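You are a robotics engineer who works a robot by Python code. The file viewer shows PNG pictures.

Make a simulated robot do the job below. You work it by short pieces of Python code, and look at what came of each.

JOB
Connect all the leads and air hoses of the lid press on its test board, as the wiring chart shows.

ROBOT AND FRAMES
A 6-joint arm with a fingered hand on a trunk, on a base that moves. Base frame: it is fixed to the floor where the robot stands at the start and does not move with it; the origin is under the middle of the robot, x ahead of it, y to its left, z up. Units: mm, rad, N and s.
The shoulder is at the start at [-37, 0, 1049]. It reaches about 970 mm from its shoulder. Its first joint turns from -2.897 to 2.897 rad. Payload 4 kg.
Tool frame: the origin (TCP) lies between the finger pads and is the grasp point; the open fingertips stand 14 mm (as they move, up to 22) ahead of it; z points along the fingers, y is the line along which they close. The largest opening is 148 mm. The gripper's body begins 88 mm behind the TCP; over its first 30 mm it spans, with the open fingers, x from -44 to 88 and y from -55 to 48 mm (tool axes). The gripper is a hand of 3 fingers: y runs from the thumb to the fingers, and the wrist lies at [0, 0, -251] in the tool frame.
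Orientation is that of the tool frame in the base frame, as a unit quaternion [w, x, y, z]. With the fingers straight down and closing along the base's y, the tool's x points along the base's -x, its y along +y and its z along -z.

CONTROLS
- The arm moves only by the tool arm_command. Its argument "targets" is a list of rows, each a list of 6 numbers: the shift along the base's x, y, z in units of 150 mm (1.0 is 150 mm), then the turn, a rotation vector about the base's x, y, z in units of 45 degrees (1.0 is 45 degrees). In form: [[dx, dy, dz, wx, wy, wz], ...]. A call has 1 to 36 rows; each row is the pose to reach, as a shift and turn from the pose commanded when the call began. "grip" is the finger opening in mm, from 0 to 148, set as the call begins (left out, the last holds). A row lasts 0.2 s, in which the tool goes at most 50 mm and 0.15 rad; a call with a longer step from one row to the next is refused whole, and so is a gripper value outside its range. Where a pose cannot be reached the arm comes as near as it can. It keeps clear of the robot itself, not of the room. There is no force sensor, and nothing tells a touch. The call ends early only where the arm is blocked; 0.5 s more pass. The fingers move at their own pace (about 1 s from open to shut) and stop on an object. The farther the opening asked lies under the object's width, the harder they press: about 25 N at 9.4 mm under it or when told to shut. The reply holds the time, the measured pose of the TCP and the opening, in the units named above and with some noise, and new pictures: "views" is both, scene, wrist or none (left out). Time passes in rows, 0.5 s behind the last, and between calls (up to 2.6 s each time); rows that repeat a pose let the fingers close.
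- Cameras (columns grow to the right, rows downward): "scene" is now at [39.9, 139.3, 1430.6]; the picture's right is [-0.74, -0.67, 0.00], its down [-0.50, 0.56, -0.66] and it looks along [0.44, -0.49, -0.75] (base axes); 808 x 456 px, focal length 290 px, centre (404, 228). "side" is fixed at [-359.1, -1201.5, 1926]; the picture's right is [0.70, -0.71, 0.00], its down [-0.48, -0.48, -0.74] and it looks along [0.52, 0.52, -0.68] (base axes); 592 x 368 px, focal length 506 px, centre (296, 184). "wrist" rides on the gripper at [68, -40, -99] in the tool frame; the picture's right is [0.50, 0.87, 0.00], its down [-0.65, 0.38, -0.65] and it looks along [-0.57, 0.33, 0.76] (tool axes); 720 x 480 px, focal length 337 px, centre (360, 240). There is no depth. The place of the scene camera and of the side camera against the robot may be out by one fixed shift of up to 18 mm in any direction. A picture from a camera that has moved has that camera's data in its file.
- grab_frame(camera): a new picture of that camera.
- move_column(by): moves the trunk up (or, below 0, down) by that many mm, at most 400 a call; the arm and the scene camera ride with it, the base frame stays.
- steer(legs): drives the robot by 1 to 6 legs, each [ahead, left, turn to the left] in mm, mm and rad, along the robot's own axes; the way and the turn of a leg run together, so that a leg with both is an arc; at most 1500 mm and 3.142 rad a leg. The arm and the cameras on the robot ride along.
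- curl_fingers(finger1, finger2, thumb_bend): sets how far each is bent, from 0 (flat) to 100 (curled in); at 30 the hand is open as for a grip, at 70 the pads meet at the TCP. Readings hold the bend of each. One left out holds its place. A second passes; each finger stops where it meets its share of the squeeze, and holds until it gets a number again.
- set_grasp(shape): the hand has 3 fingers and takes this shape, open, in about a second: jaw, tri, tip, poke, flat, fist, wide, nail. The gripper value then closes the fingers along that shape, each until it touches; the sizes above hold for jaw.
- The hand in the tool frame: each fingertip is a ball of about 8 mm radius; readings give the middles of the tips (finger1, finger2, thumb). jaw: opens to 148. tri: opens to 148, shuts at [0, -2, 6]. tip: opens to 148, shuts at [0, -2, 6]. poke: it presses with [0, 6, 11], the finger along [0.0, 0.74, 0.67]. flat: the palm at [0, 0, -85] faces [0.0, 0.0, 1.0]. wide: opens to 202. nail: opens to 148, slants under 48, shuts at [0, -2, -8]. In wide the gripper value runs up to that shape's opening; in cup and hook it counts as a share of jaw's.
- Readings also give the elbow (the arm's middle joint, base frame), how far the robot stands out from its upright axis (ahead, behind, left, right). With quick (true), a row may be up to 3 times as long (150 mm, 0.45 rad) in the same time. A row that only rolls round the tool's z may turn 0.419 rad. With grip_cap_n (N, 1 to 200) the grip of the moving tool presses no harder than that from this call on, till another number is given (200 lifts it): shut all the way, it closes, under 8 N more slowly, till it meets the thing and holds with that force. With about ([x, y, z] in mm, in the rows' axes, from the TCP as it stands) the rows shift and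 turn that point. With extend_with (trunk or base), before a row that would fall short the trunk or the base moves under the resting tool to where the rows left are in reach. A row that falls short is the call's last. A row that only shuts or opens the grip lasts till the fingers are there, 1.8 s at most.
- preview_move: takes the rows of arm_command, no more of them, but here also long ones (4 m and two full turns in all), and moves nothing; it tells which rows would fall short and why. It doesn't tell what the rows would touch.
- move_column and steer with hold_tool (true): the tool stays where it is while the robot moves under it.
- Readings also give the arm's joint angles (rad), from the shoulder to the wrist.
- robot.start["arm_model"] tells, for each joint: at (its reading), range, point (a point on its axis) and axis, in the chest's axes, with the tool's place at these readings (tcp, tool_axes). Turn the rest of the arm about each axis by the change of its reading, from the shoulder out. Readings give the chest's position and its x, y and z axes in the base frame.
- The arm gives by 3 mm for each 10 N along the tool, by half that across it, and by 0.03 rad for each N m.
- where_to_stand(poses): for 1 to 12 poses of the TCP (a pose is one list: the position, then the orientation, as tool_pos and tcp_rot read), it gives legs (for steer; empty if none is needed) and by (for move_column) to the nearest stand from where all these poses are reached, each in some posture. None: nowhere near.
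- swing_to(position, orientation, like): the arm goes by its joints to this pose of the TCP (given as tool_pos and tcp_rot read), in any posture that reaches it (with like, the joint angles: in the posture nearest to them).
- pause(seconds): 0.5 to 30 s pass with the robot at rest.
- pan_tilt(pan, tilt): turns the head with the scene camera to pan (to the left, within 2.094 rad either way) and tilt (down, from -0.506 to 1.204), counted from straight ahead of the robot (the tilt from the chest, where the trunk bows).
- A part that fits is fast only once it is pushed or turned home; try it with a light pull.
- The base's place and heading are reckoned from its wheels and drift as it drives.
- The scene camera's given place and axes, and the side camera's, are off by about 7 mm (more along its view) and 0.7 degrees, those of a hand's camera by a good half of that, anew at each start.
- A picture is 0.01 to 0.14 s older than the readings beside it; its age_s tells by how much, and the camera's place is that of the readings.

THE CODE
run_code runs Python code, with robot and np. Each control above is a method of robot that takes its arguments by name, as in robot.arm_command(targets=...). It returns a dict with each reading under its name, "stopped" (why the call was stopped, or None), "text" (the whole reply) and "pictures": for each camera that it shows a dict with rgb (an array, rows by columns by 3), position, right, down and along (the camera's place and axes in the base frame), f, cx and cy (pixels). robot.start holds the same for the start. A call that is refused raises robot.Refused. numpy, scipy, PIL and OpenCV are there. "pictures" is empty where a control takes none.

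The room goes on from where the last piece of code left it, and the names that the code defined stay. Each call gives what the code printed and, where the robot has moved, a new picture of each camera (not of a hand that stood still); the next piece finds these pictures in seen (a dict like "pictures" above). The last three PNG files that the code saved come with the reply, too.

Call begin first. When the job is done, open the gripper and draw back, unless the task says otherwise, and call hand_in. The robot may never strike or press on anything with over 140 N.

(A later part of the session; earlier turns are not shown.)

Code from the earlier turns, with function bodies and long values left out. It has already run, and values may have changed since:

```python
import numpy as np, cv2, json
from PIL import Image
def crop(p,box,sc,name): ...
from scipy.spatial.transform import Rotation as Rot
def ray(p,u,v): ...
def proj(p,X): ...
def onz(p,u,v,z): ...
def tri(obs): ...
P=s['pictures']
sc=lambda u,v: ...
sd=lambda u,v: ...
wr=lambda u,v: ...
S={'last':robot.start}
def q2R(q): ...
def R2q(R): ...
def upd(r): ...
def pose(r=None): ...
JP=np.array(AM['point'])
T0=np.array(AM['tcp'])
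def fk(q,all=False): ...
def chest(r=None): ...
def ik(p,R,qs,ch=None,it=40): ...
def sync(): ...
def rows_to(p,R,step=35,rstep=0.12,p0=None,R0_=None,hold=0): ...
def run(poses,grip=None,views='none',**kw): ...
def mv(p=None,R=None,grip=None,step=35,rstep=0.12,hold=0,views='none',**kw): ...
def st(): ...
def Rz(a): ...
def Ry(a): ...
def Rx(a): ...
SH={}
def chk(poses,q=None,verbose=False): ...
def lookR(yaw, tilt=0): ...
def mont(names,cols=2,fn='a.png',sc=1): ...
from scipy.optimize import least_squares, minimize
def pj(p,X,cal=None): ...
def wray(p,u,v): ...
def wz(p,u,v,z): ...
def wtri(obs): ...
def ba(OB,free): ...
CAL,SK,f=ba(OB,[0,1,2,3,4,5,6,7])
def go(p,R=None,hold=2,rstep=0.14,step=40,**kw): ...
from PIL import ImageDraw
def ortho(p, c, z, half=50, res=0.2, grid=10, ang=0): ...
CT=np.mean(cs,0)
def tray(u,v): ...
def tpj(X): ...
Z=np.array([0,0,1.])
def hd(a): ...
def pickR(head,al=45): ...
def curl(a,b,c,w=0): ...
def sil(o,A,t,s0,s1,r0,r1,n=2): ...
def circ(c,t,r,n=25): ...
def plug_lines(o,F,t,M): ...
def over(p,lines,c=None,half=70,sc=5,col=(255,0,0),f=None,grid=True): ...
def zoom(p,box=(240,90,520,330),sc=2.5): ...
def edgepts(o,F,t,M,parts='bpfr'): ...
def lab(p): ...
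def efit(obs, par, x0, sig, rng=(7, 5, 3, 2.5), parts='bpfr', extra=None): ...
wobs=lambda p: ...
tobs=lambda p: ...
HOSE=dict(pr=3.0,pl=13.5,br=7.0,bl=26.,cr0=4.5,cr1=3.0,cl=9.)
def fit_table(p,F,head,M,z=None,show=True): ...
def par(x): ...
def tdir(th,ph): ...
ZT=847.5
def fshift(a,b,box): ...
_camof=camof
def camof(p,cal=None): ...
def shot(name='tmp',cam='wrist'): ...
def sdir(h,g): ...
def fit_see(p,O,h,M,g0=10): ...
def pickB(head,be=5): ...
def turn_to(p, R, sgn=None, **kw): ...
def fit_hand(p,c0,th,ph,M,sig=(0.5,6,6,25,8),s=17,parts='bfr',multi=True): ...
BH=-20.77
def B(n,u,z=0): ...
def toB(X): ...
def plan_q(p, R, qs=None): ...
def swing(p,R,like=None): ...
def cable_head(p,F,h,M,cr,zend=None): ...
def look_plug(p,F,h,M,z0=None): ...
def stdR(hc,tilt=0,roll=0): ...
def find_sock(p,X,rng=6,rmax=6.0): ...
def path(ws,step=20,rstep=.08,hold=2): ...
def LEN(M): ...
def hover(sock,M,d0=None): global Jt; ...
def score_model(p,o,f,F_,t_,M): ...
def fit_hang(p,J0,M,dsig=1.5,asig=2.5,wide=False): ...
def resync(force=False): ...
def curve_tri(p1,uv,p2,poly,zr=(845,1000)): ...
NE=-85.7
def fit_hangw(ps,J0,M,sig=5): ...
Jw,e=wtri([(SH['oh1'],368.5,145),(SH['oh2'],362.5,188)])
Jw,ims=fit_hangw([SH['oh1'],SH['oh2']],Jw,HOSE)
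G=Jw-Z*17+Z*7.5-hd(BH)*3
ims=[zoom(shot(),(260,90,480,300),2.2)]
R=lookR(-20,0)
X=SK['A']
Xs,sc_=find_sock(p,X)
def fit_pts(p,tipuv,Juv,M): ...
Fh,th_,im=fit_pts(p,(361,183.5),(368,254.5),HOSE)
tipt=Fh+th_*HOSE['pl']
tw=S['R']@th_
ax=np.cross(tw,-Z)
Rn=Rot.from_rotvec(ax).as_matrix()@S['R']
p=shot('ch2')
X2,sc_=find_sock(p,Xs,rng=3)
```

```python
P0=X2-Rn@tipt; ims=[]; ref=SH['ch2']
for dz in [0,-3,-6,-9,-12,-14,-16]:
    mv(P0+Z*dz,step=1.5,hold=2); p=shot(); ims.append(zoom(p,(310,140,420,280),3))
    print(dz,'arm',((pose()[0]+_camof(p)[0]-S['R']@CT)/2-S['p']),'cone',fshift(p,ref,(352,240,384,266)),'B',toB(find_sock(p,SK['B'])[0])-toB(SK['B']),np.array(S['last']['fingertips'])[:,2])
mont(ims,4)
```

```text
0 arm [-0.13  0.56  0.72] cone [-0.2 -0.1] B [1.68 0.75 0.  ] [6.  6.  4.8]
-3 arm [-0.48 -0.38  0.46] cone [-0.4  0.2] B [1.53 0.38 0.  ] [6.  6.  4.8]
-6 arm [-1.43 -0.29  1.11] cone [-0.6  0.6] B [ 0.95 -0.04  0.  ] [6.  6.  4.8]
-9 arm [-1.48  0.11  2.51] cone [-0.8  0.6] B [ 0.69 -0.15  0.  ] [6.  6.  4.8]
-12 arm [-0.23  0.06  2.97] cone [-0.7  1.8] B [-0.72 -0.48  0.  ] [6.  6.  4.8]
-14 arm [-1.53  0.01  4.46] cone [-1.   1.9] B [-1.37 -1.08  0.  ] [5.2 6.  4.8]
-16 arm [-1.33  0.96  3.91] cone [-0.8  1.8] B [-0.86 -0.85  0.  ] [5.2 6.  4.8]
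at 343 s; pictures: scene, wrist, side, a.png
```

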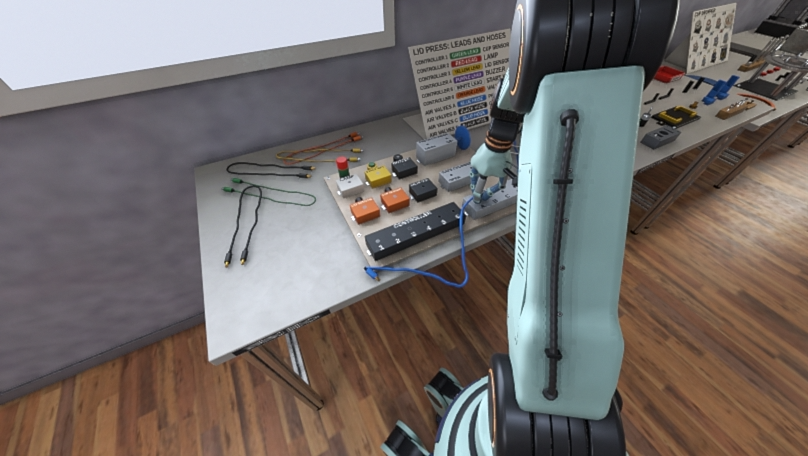

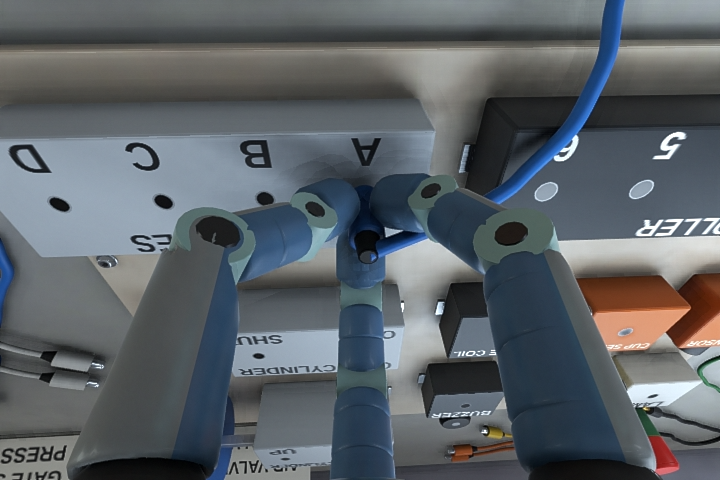

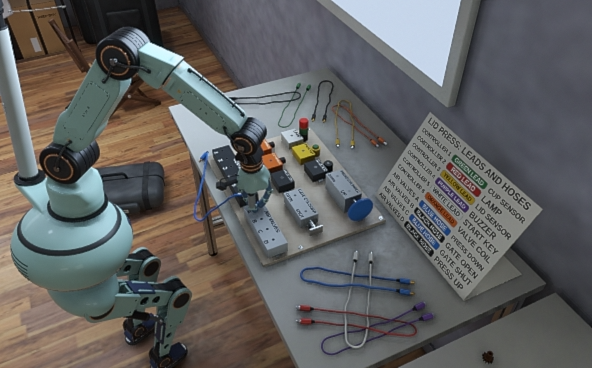

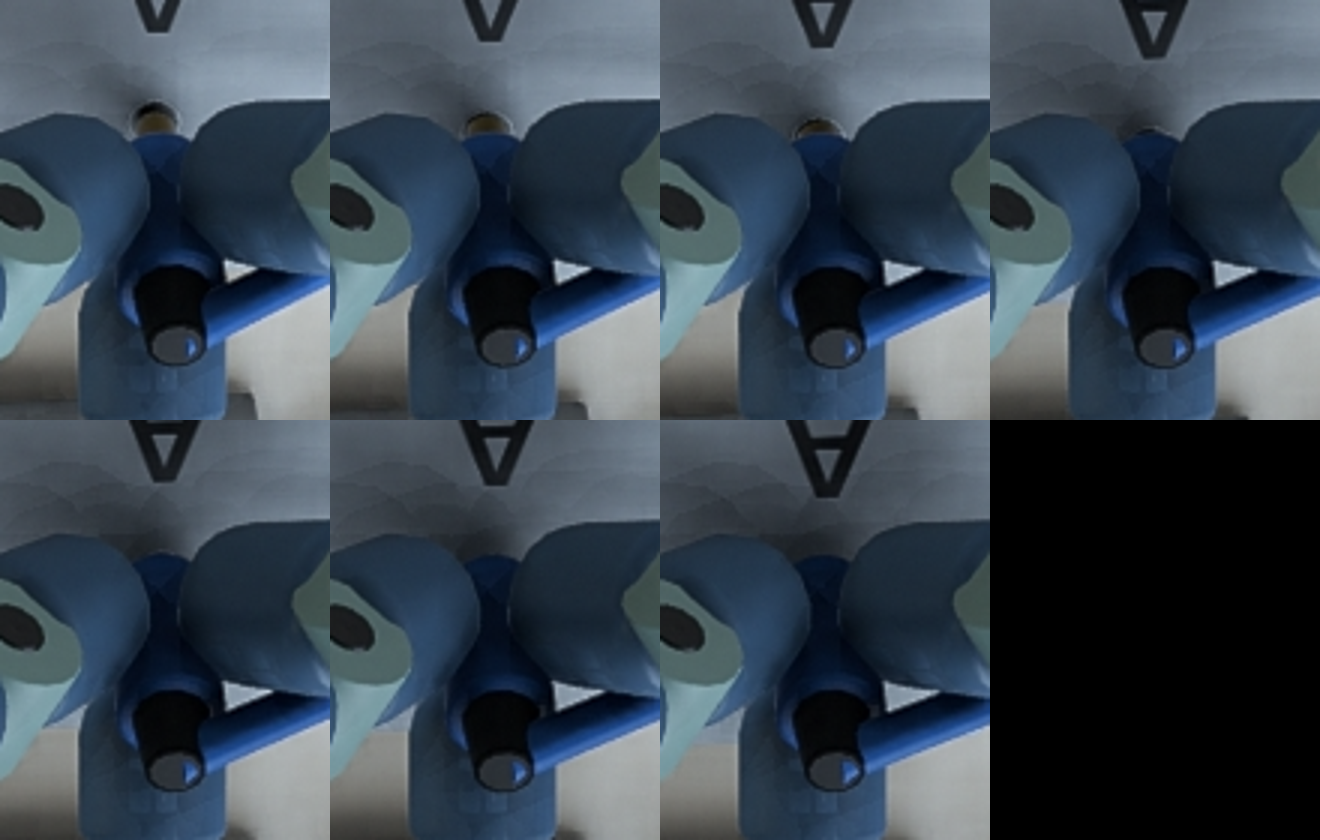

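```python
def report(tag):
    p=shot(); print(tag,'arm',((pose()[0]+_camof(p)[0]-S['R']@CT)/2-S['p']),'cone',fshift(p,ref,(352,240,384,266)),'A-letter',fshift(p,ref2,(350,135,385,170)),np.array(S['last']['fingertips'])[:,2]); return p
ref2=shot()
for dz in [-18,-20,-22,-16,-13,-11,-13]:
    mv(P0+Z*dz,step=1.5,hold=2); report(dz)
mv(grip=34,hold=5); p=shot('ch3')
mv(S['p']+Z*30,step=8,hold=1); mv(grip=70,hold=2); Rl=lookR(-20,-30); go(X2+Z*60+hd(BH)*10,Rl); p=shot('ch4')
mont([over(SH['ch3'],plug_lines(camof(SH['ch3'])[0],X2,-Z,HOSE),half=60,sc=4),over(p,plug_lines(camof(p)[0],X2,-Z,HOSE),half=60,sc=4)])
```

```text
-18 arm [-0.63  0.31  4.31] cone [0.1 2.1] A-letter [-0.4  2.3] [5.2 6.  4.8]
-20 arm [-0.78  0.26  6.16] cone [0.2 2.4] A-letter [-0.3  2.8] [5.2 6.  4.8]
-22 arm [-0.38  0.21  8.31] cone [0.9 3.2] A-letter [0.1 3.2] [5.2 4.7 4.8]
-16 arm [-0.13 -0.39  2.11] cone [0.8 1.8] A-letter [-0.1  2.3] [5.2 4.7 4.8]
-13 arm [-0.18  0.11 -0.68] cone [0.6 0.8] A-letter [-0.4  1.7] [5.2 5.5 4.8]
-11 arm [-0.43  0.11 -2.43] cone [ 0.4 -0.1] A-letter [-0.6  1. ] [5.5 5.5 4.8]
-13 arm [-0.43  0.06 -0.58] cone [0.3 0. ] A-letter [-0.4  0.9] [5.5 5.5 4.8]
at 355 s; pictures: scene, wrist, side, a.png
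```

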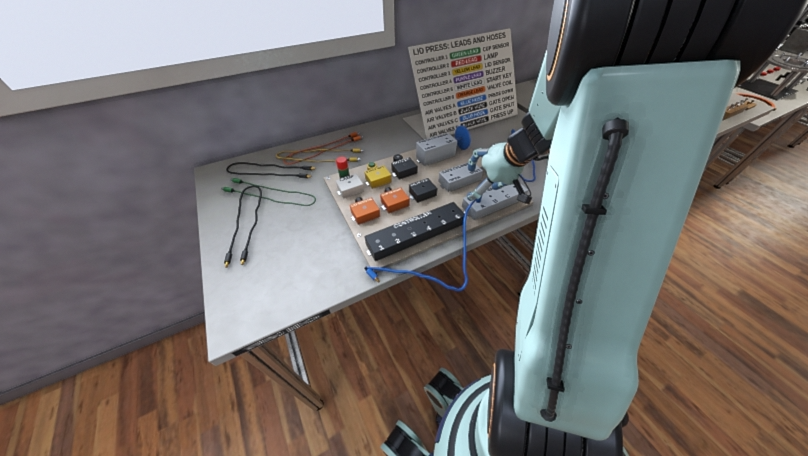

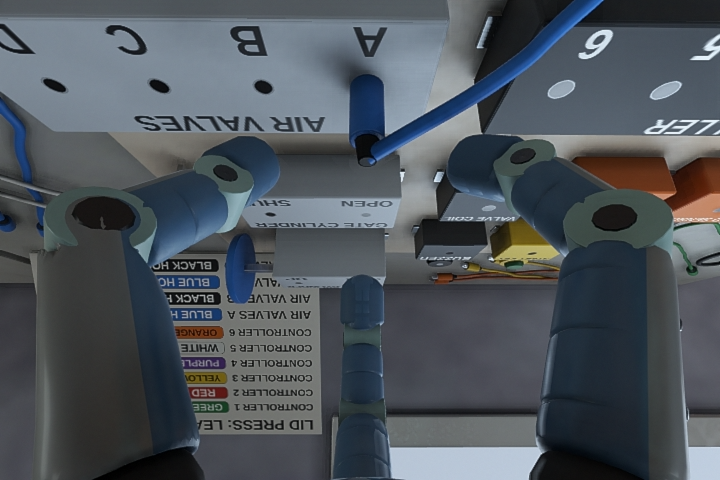

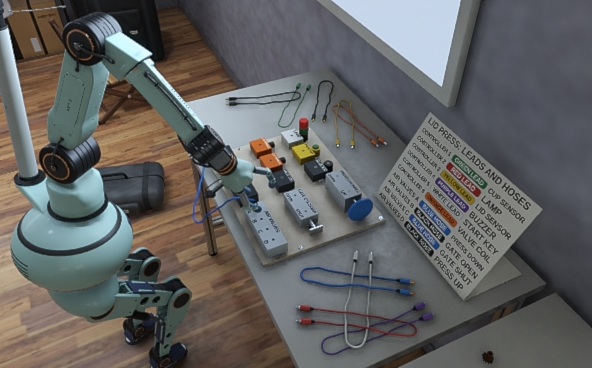

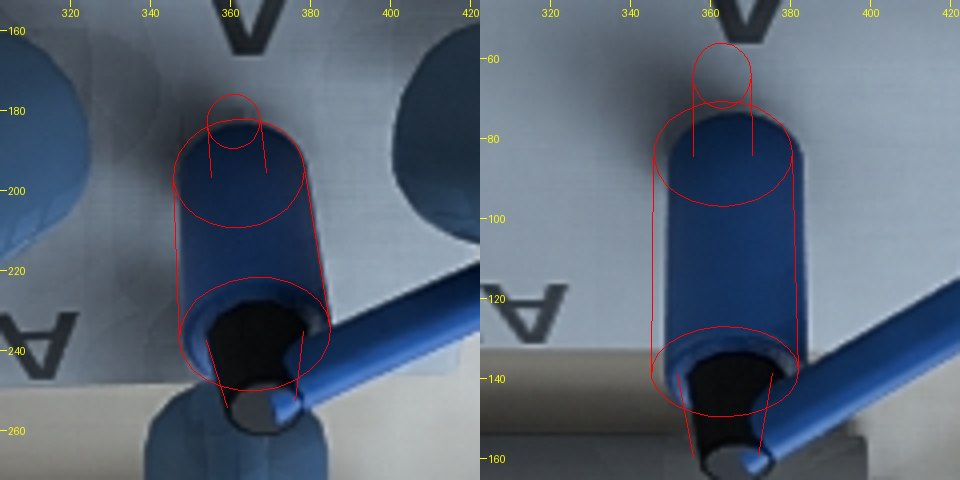

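```python
DONE={'A':'blue1'}
mv(S['p']+Z*70,step=15)
go(B(-70,20,1010),lookR(BH,10),hold=3); resync(); a=shot('e0')
go(B(-80,-10,950),lookR(BH-70,5),hold=3); resync(); b=shot('e1')
mont([a['rgb'],b['rgb']])
```

```text
at 361 s; pictures: scene, wrist, side, a.png
```

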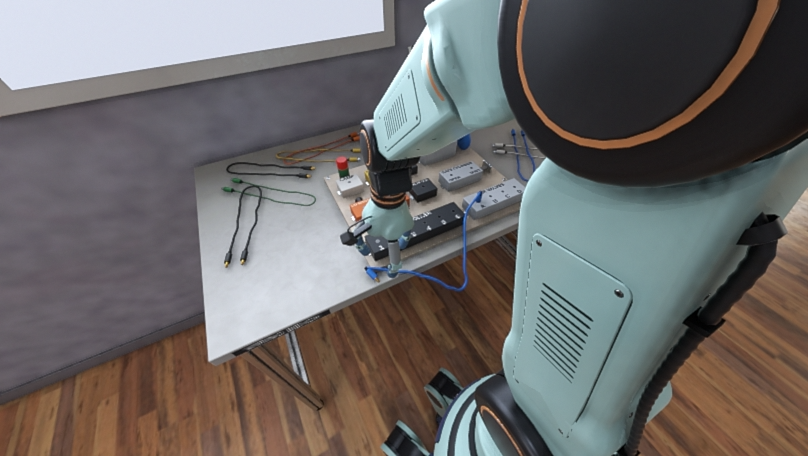

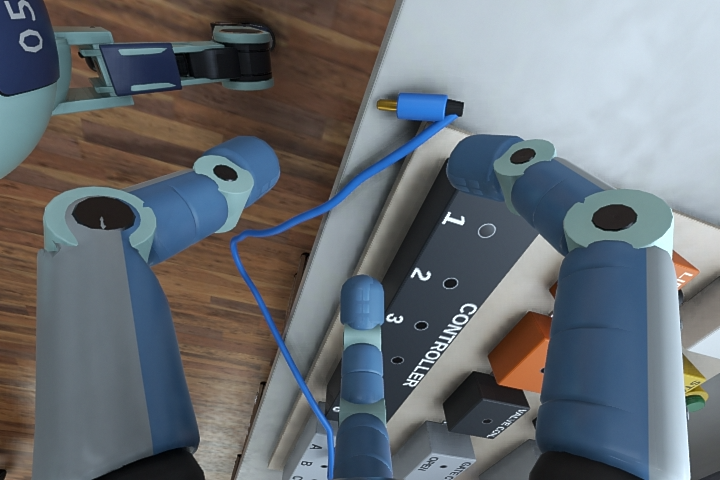

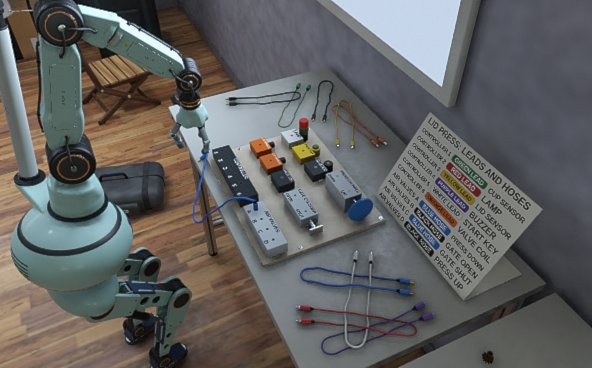

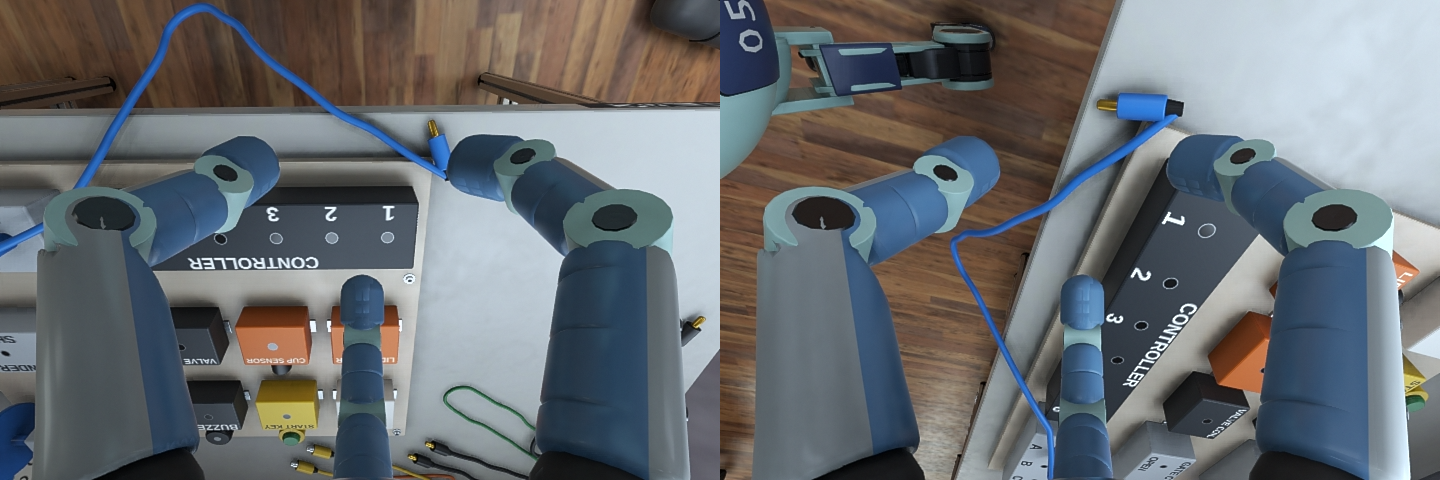

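```python
def snap(p,uv,dirv,col,w=9):
    # centre a rough pixel on the cable, across its direction
    n=np.array([-dirv[1],dirv[0]],float);n/=np.linalg.norm(n);ss=np.arange(-w,w+.1,.5)
    q=(np.array(uv)+ss[:,None]*n)[None].astype(np.float32);v=cv2.remap(lab(p),q[...,0],q[...,1],cv2.INTER_LINEAR)[0]
    bg=np.median(np.r_[v[:3],v[-3:]],0);d=np.linalg.norm((v-bg)*[.4,1,1],axis=1);wt=np.clip(d-d.max()*.5,0,None)
    return np.array(uv)+n*(wt@ss)/wt.sum()
def snapl(p,poly):
    poly=np.array(poly,float);d=np.gradient(poly,axis=0);return np.array([snap(p,a,b,None) for a,b in zip(poly,d)])
def cable3d(p1,pl1,p2,pl2,zr=(780,1020)):
    a=snapl(p1,pl1);b=snapl(p2,pl2);out=[]
    for uv in a:
        X,e=curve_tri(p1,uv,p2,b,zr);out.append(X)
    out=np.array(out);s_=np.r_[0,np.cumsum(np.linalg.norm(np.diff(out,axis=0),axis=1))]
    for X,t_ in zip(out,s_): print('  s %.0f'%t_,toB(X))
    return out,s_
cab,s_=cable3d(SH['e1'],[(448,121),(425,139),(395,159),(360,181),(325,208),(280,227)],SH['e0'],[(445,176),(415,160),(385,140),(360,123),(335,112),(300,85),(265,58),(235,25)])
print(toB(wz(SH['e1'],462,108,ZT+7)))
```

```text
s 0 [-41.09 -41.08 864.25]
  s 16 [-48.64 -27.51 861.  ]
  s 36 [-59.56 -10.17 861.  ]
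  s 67 [-72.69  15.44 850.  ]
  s 99 [-87.76  42.88 851.5 ]
  s 147 [-113.42   81.47  835.75]
[-33.12 -48.08 854.5 ]
at 361 s; pictures: none, as the robot has not moved
```

```python
print('corner',toB(wz(SH['e1'],424,121,858.5)),toB(wz(SH['e0'],431,162,858.5)))
print('right corner',toB(wz(SH['ch1'],29,34,858.5)))
o1=ortho(SH['b4'],B(90,620),ZT+4,half=(220,200),res=.6,ang=BH,grid=20)
o2=ortho(SH['b5'],B(90,620),ZT+4,half=(220,200),res=.6,ang=BH,grid=20)
mont([o1,o2])
```

```text
corner [-51.35 -35.04 858.5 ] [-47.77 -35.48 858.5 ]
right corner [-45.82 460.96 858.5 ]
at 361 s; pictures: a.png
```

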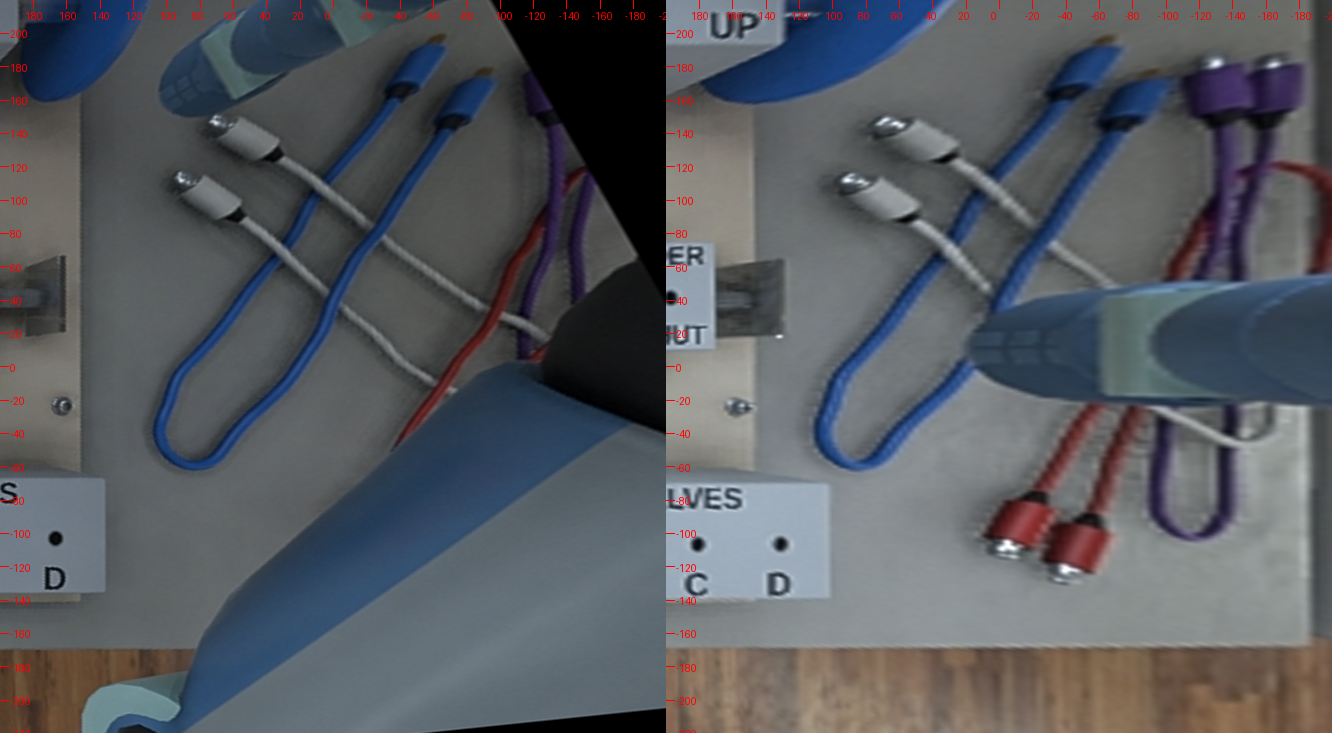

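```python
R=stdR(40); C=B(-90,47,850)
go(C-R@[0,-4,9]+Z*40,R,grip=50,hold=3); resync(); a=shot('e2')
I=Image.fromarray(a['rgb']);d=ImageDraw.Draw(I)
for X in cab:
    u,v=pj(a,X);d.ellipse([u-2,v-2,u+2,v+2],outline=(255,0,0))
I.save('a.png')
```

```text
at 363 s; pictures: scene, wrist, side, a.png
```

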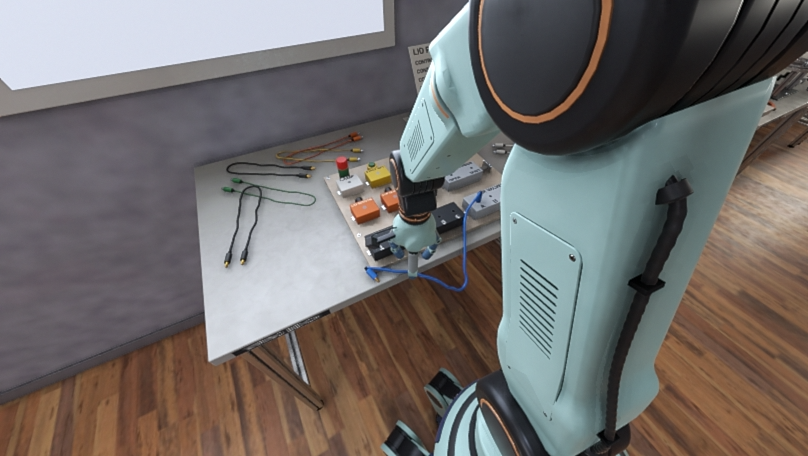

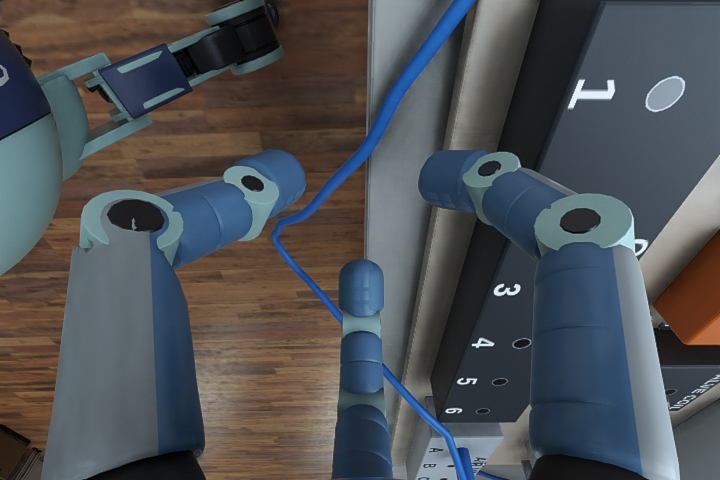

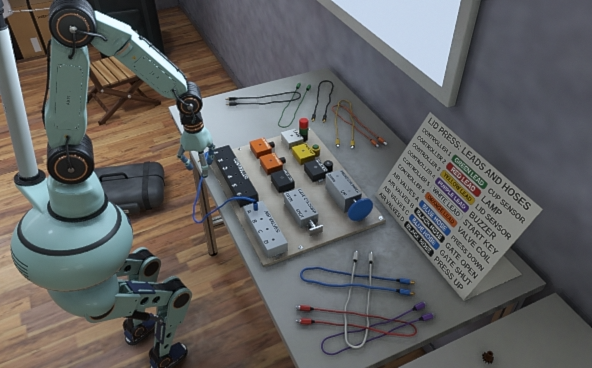

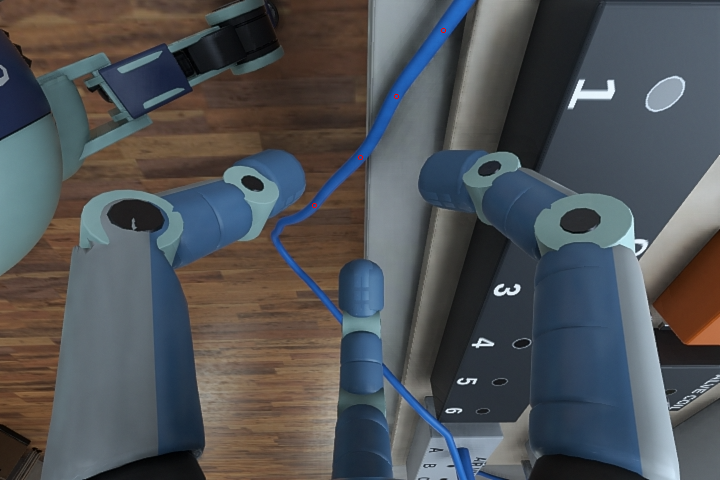

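```python
R=stdR(42,0,-12); C=B(-84,36,0); Fc=np.array([0,9.6,7.5])
G=C-R@[0,-4,11]; G[2]=ZT+10.6-(R@Fc)[2]
mv(G+Z*18,R,grip=18,step=8,hold=3); ims=[zoom(shot(),(200,40,560,330),1.4)]
mv(G,step=4,hold=1); ims.append(zoom(shot(),(200,40,560,330),1.4)); mv(grip=0,hold=4,grip_cap_n=10); print(S['last']['fingertips'])
mv(G+Z*40,step=6,hold=2); print(S['last']['fingertips']); ims.append(zoom(shot(),(200,40,560,330),1.4))
mont(ims,3)
```

```text
[[8.3, 6.5, 7.0], [-8.4, 6.0, 6.9], [-0.1, -9.0, 7.3]]
[[7.4, 6.1, 6.1], [-8.4, 6.0, 6.9], [-0.1, -9.0, 7.3]]
at 369 s; pictures: scene, wrist, side, a.png
```

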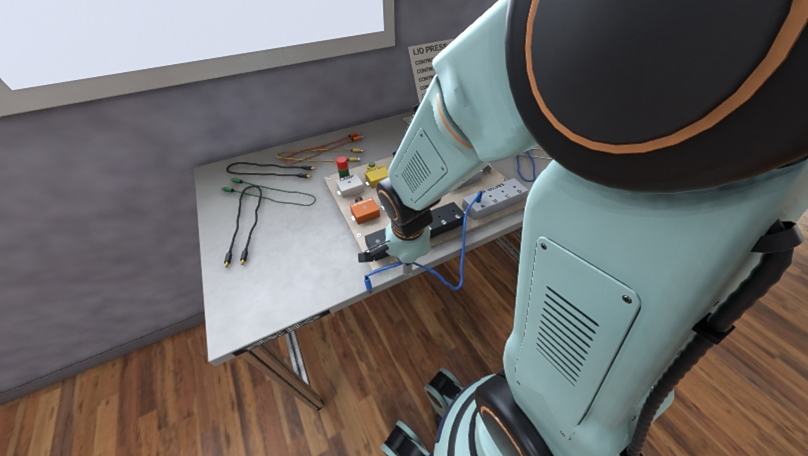

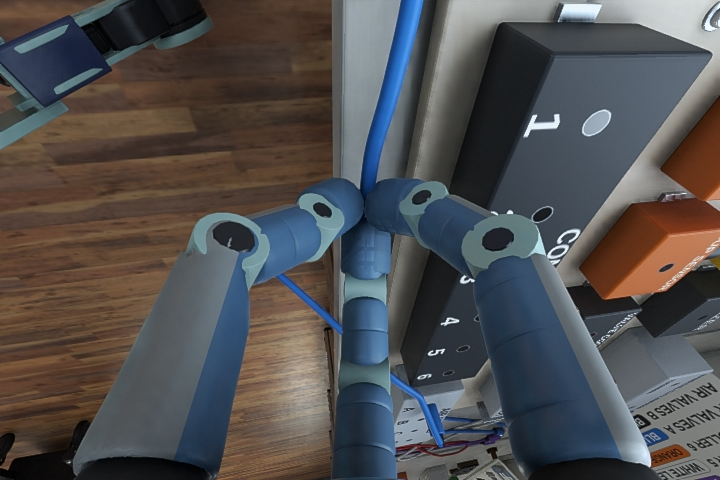

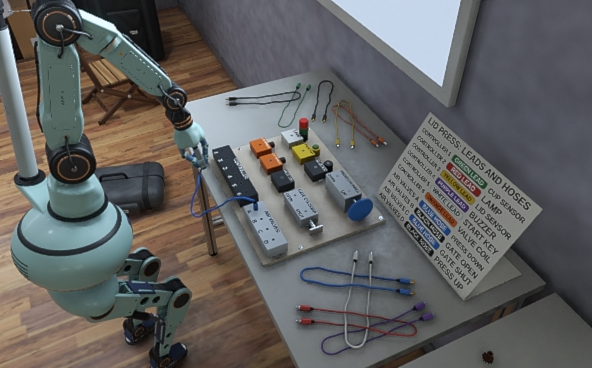

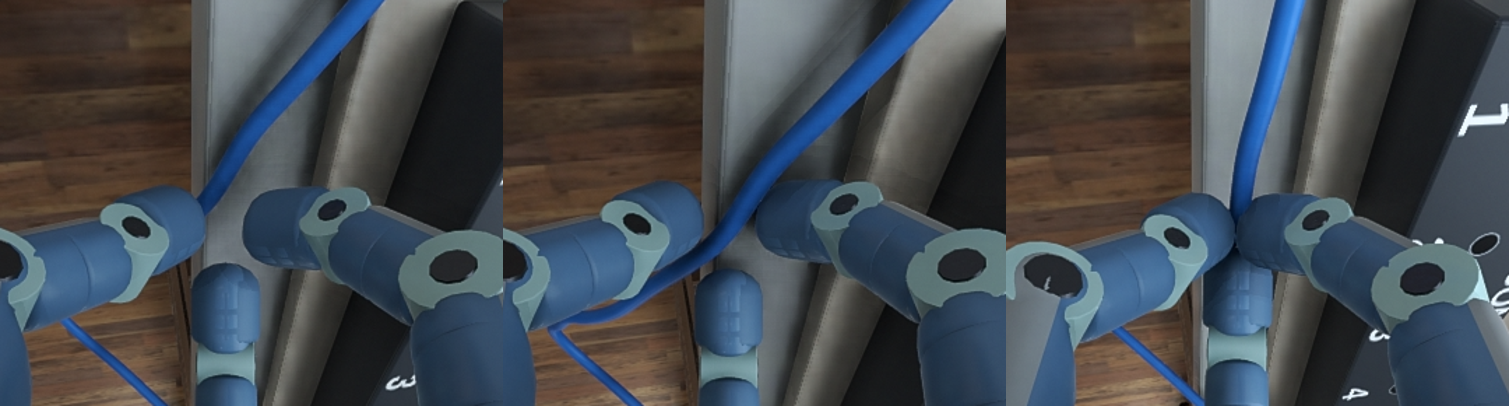

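```python
scp={'c1':(563,663),'c2':(611,644),'c3':(659,626),'c4':(704,608),'c5':(748,590),'c6':(790,573),'A':(864,543),'B':(901,528),'C':(938,514),'D':(973,500),'lid':(524,562),'cup':(614,530),'coil':(699,499),'lamp':(478,486),'key':(563,459),'buz':(644,433),'open':(784,465)}
sdp={'c6':(344,527),'c5':(324,492),'c4':(304,458),'A':(384,596),'B':(406,636),'C':(429,676),'D':(453,718),'lid':(401,338),'cup':(444,402),'coil':(488,470),'lamp':(527,301),'key':(573,363),'buz':(623,428),'open':(540,541),'shut':(583,603),'down':(710,464),'up':(757,524)}
FCAL={}
for cam,dd,fn in(('scene',scp,sc),('side',sdp,sd)):
    uv=np.array([fn(*v)[1:] for v in dd.values()])-.5;XX=np.array([SK[k] for k in dd])
    f=least_squares(lambda x:np.r_[(pj(P[cam],XX,np.r_[x,0,0,0])-uv).ravel()/.4,x[:3]/12,x[3:]/.012],np.zeros(6));FCAL[cam]=np.r_[f.x,0,0,0];print(cam,f.x[:3],np.degrees(f.x[3:]),f.fun[:-6].std()*.4)
_camof2=camof
def camof(p,cal=None):
    if cal is None and p['rgb'].shape[1]!=720: cal=FCAL['scene' if p['rgb'].shape[1]==808 else 'side']
    return _camof2(p,cal)
Jw,e=wtri([(seen['scene'],365.5,276.5),(seen['side'],204.5,155)]);print(toB(Jw),e,S['R'].T@(Jw-S['p']))
R2=stdR(BH+150+5)
p0=toB(S['p'])
run(path([(B(p0[0],p0[1],1020),stdR(42)),(B(-60,300,1030),stdR(90)),(B(-25,530,1000),R2),(B(-25,530,ZT+75),R2)],hold=6)); resync(); st()
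```

```text
scene [-12.08  -0.52 -11.03] [-0.31 -0.02  0.26] 0.1574434411644113
side [-8.23 -2.48 -7.41] [-0.09  0.03  0.7 ] 0.12034410377177414
[-49.15 -56.43 848.79] [[-0.3, -0.4], [-0.3, 0.3]] [ 98.13 -24.01  50.77]
t 378.4 pos [ 165.9 -610.2  924. ] err [-0.46 -0.35  1.5 ] rerr [-0.11  0.04 -0.13] g 0.0 q [1.288, 0.801, 0.0, 1.091, 0.183, 1.203, -2.119]
at 379 s; pictures: scene, wrist, side
```

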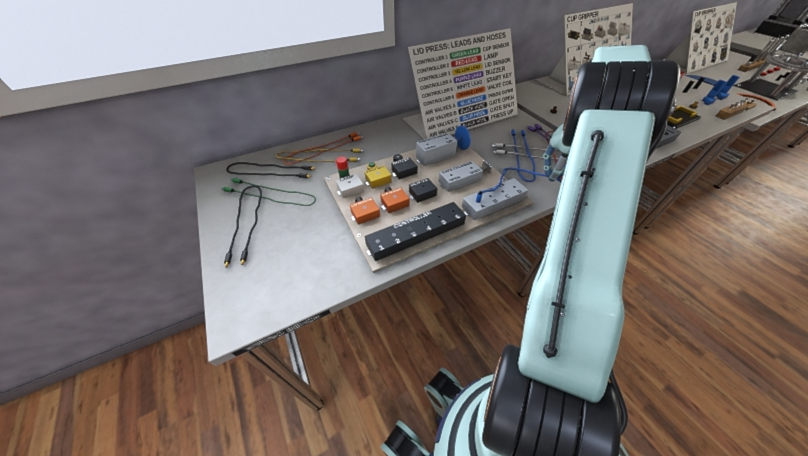

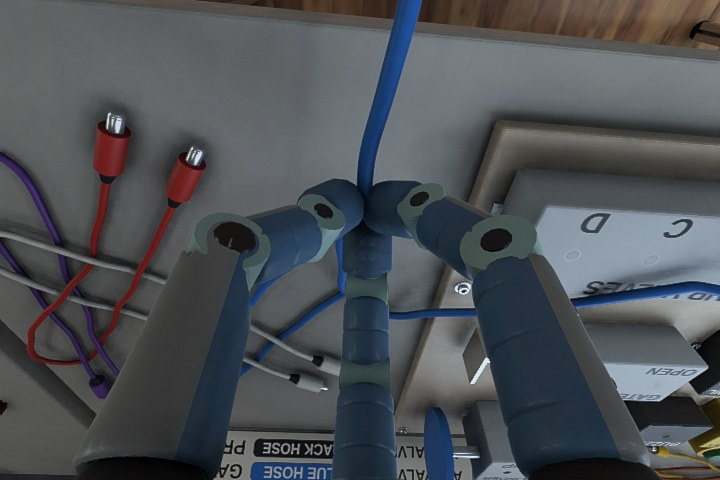

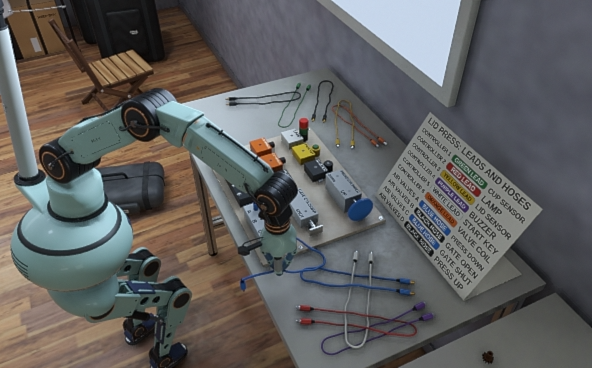

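```python
mv(B(-28,530,ZT+20),step=8,hold=3); mv(grip=20,hold=4); mv(grip=50,hold=4)
mv(S['p']+Z*45,grip=80,step=8,hold=2)
go(B(NE-50,520,ZT+50),lookR(BH,-10),hold=4); resync(); a=shot('oh1')
go(B(NE-45,520,ZT+35),lookR(BH-60,0),hold=4); resync(); b=shot('oh2')
mont([zoom(a,(240,40,500,300),2),zoom(b,(240,40,500,300),2)])
```

```text
at 392 s; pictures: scene, wrist, side, a.png
```

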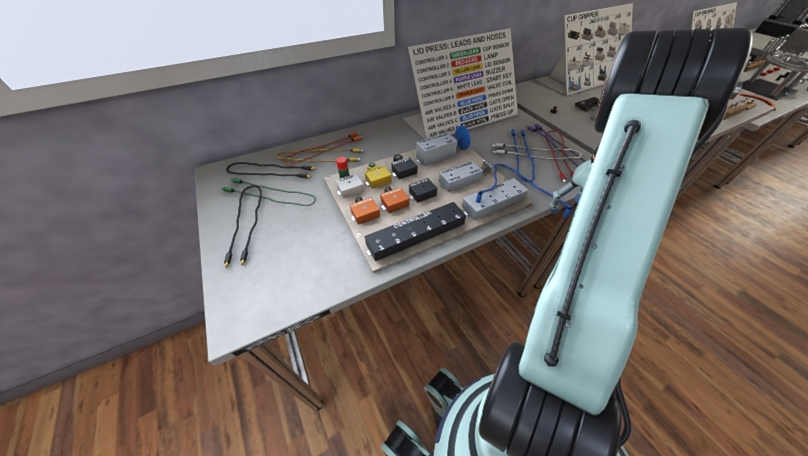

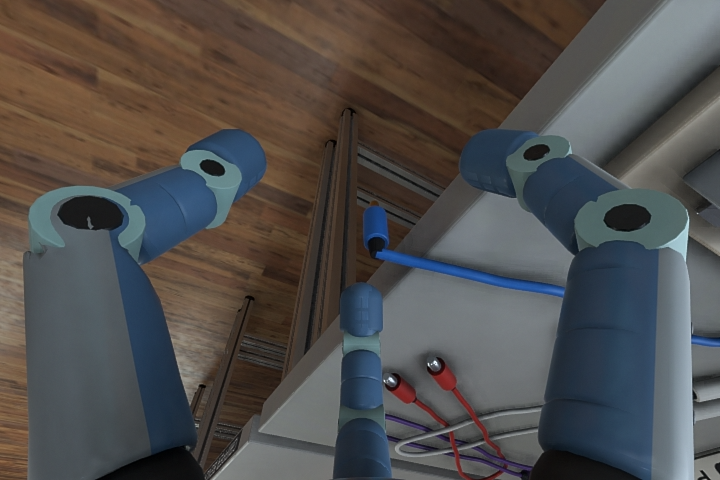

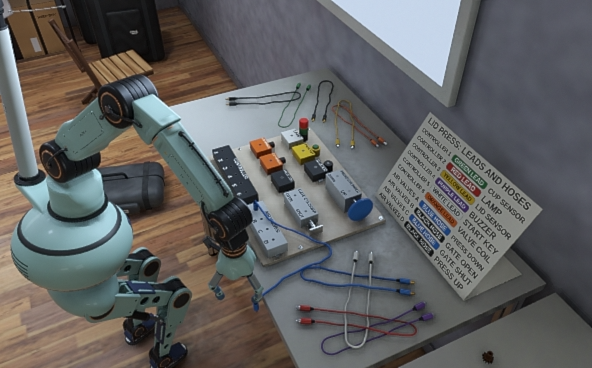

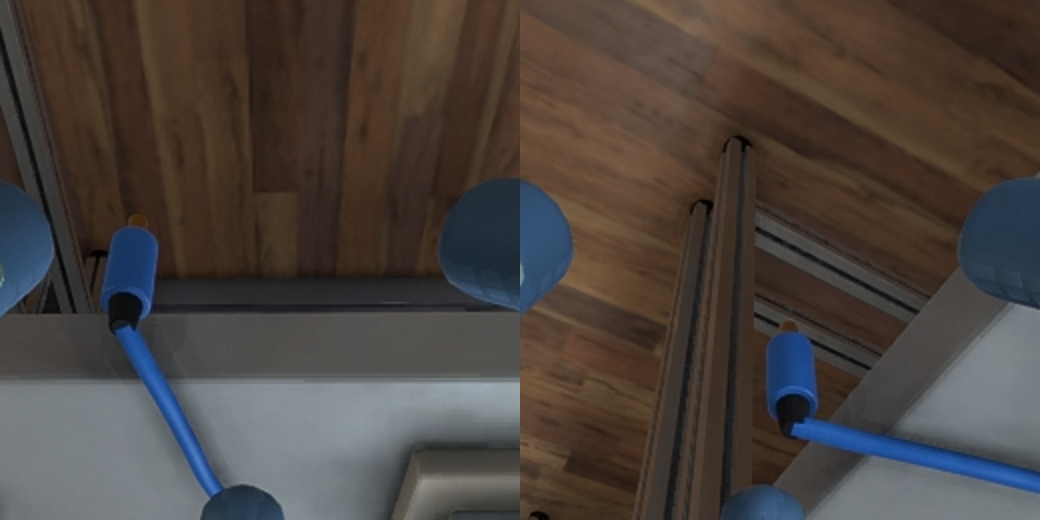

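```python
Jw,e=wtri([(a,300.5,203.5),(b,377,254.5)]);print(toB(Jw),e)
Jw,ims=fit_hangw([a,b],Jw,HOSE); mont(ims)
print('edge',toB(wz(a,300,229,ZT)),toB(wz(a,450,229,ZT)),toB(wz(b,400,250,ZT)))
print('cable',toB(wz(a,346,285,ZT+3)),toB(wz(b,480,277,ZT+3)))
```

```text
[-102.48  553.45  848.79] [[-0.1, 0.3], [-0.1, -0.3]]
J [  85.44 -604.23  848.87] B [-102.66  553.44  848.87] lean [-0.67  1.19] score [np.float32(21.2), np.float32(19.6)]
edge [-80.2  556.84 847.5 ] [-79.69 467.55 847.5 ] [-92.74 545.76 847.5 ]
cable [-21.89 531.3  850.5 ] [-43.96 538.4  850.5 ]
at 392 s; pictures: a.png
```

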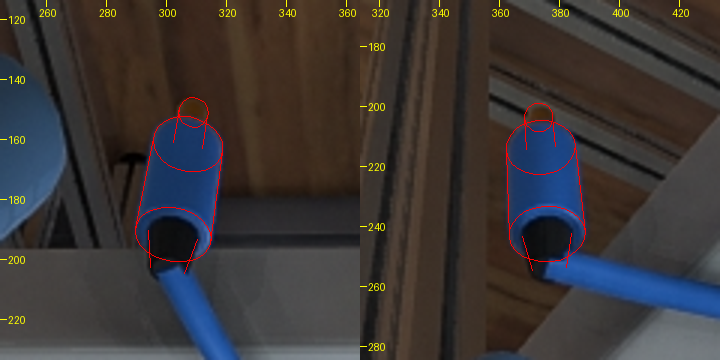

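```python
go(B(NE-45,520,1040),lookR(BH-60,0))
print(S['last']['text'])
ps=[list(map(float,SK[k]+Z*dz))+R2q(lookR(-20,0)) for k in['down','up','lamp','c1','D'] for dz in(25,100)]+[list(map(float,B(-120,530,830)))+R2q(lookR(-80,0)),list(map(float,B(-120,-110,830)))+R2q(lookR(-80,0))]
r=robot.where_to_stand(poses=ps);print(r['text'])
print(toB([0,0,0]), np.linalg.norm(JP[3]-JP[1]),np.linalg.norm(JP[5]-JP[3]),np.linalg.norm(T0-JP[5]))
crop(seen['side'],(0,100,330,368),3.5,'a.png')
print('knee',wtri([(SH['oh1'],0,0),(seen['side'],178,297)])[0] if 0 else '', wtri([(SH['e2'],237,37),(seen['side'],178,297)]))
```

```text
clock: 393.1
tool_pos: [70.1, -563.8, 1039.1]
tcp_rot: [0.0, 0.825, 0.565, -0.002]
grip_width: 79.3
shape: jaw
bend: [49.0, 49.0, 49.0]
fingertips: [[40.9, 24.9, 6.1], [-40.4, 24.0, 5.8], [0.1, -47.5, 6.0]]
joint angles: [1.459, 0.531, 0.0, 1.283, 0.183, 1.311, -1.136]
elbow: [39.1, -219.6, 1341.8]
joints allow a turn about the tool's z of: [4.014, -1.745]
trunk travel left (down, up): [-200.0, 117.0]
robot x, y, heading: [1.0, -1.0, 0.0]
stands out: [260.0, 309.0, 353.0, 643.0]
chest position: [-66.9, 0.0, 1054.0]
chest axes: [[0.9839, 0.0, -0.1789], [0.0, 1.0, 0.0001], [0.1789, -0.0001, 0.9839]]
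head pan, tilt: [-0.838, 0.855]
legs: [[150.0, -225.0, 0.0]]
by: 0.0
[-396.81   18.78    0.  ] 376.3140842434681 347.68964609260365 250.77059237478386
knee  (array([  89.85, -106.44,  356.25]), [[7.8, 2.6], [-3.4, -0.2]])
at 393 s; pictures: scene, wrist, side, a.png
```

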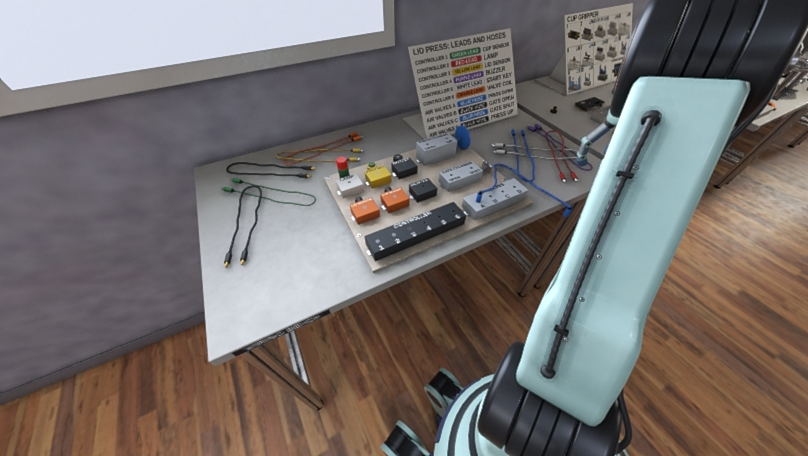

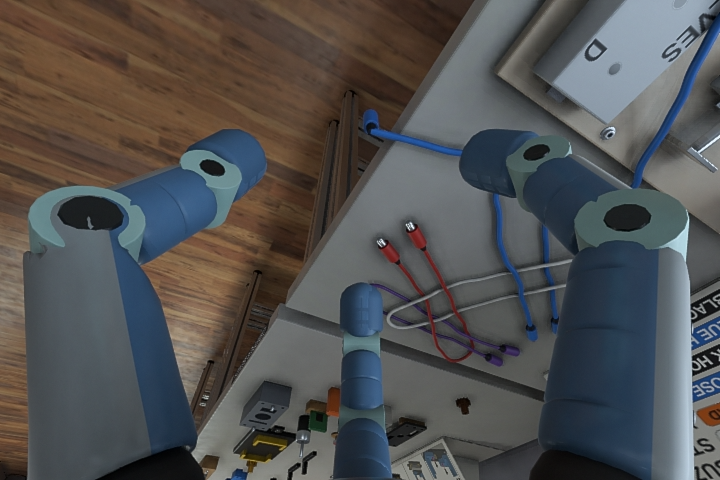

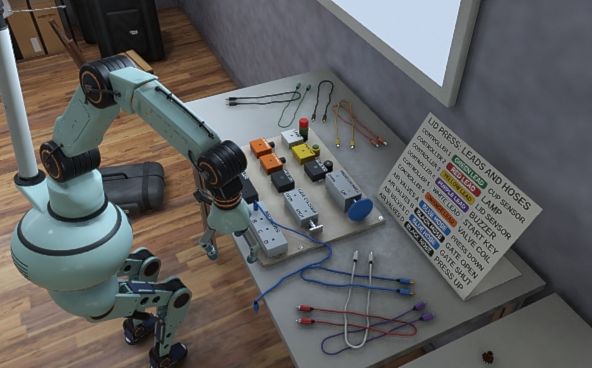

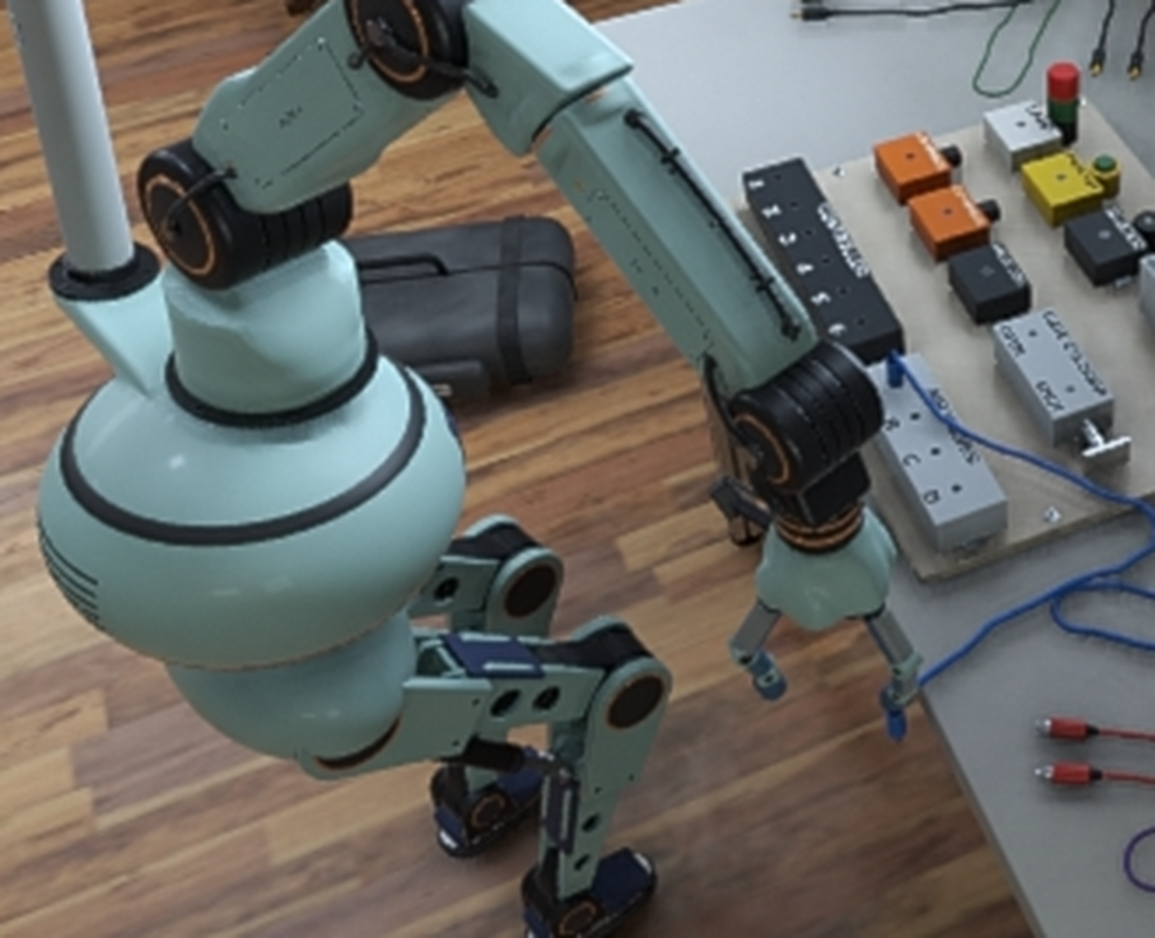

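```python
go([340,-60,1080],lookR(0,10),grip=148)
r=upd(robot.steer(legs=[[15,-232,0],[0,0,-0.3625]])); sync(); print(r['text'])
w=shot('reg0')
I=Image.fromarray(w['rgb']);d=ImageDraw.Draw(I)
for k,X in SK.items():
    u,v=pj(w,X);d.ellipse([u-3,v-3,u+3,v+3],outline=(255,0,0))
I.save('a.png')
r=upd(robot.pan_tilt(pan=-0.25,tilt=0.85))
```

```text
clock: 400.4
tool_pos: [311.4, -405.5, 1081.6]
tcp_rot: [-0.087, 0.429, 0.899, -0.006]
grip_width: 147.9
shape: jaw
bend: [30.0, 30.0, 30.0]
fingertips: [[71.1, 41.4, 6.0], [-71.4, 41.7, 5.8], [-0.3, -81.3, 6.2]]
joint angles: [0.164, -0.04, 0.0, 1.792, 0.003, 1.384, -1.204]
elbow: [61.0, -252.5, 1414.2]
trunk travel left (down, up): [-200.0, 117.0]
robot x, y, heading: [11.6, -229.3, -0.364]
stands out: [435.0, 309.0, 353.0, 260.0]
chest position: [-48.3, -206.0, 1054.0]
chest axes: [[0.9205, -0.3474, -0.1788], [0.3531, 0.9356, 0.0001], [0.1673, -0.0632, 0.9839]]
head pan, tilt: [-0.838, 0.855]
at 402 s; pictures: scene, wrist, side, a.png
```

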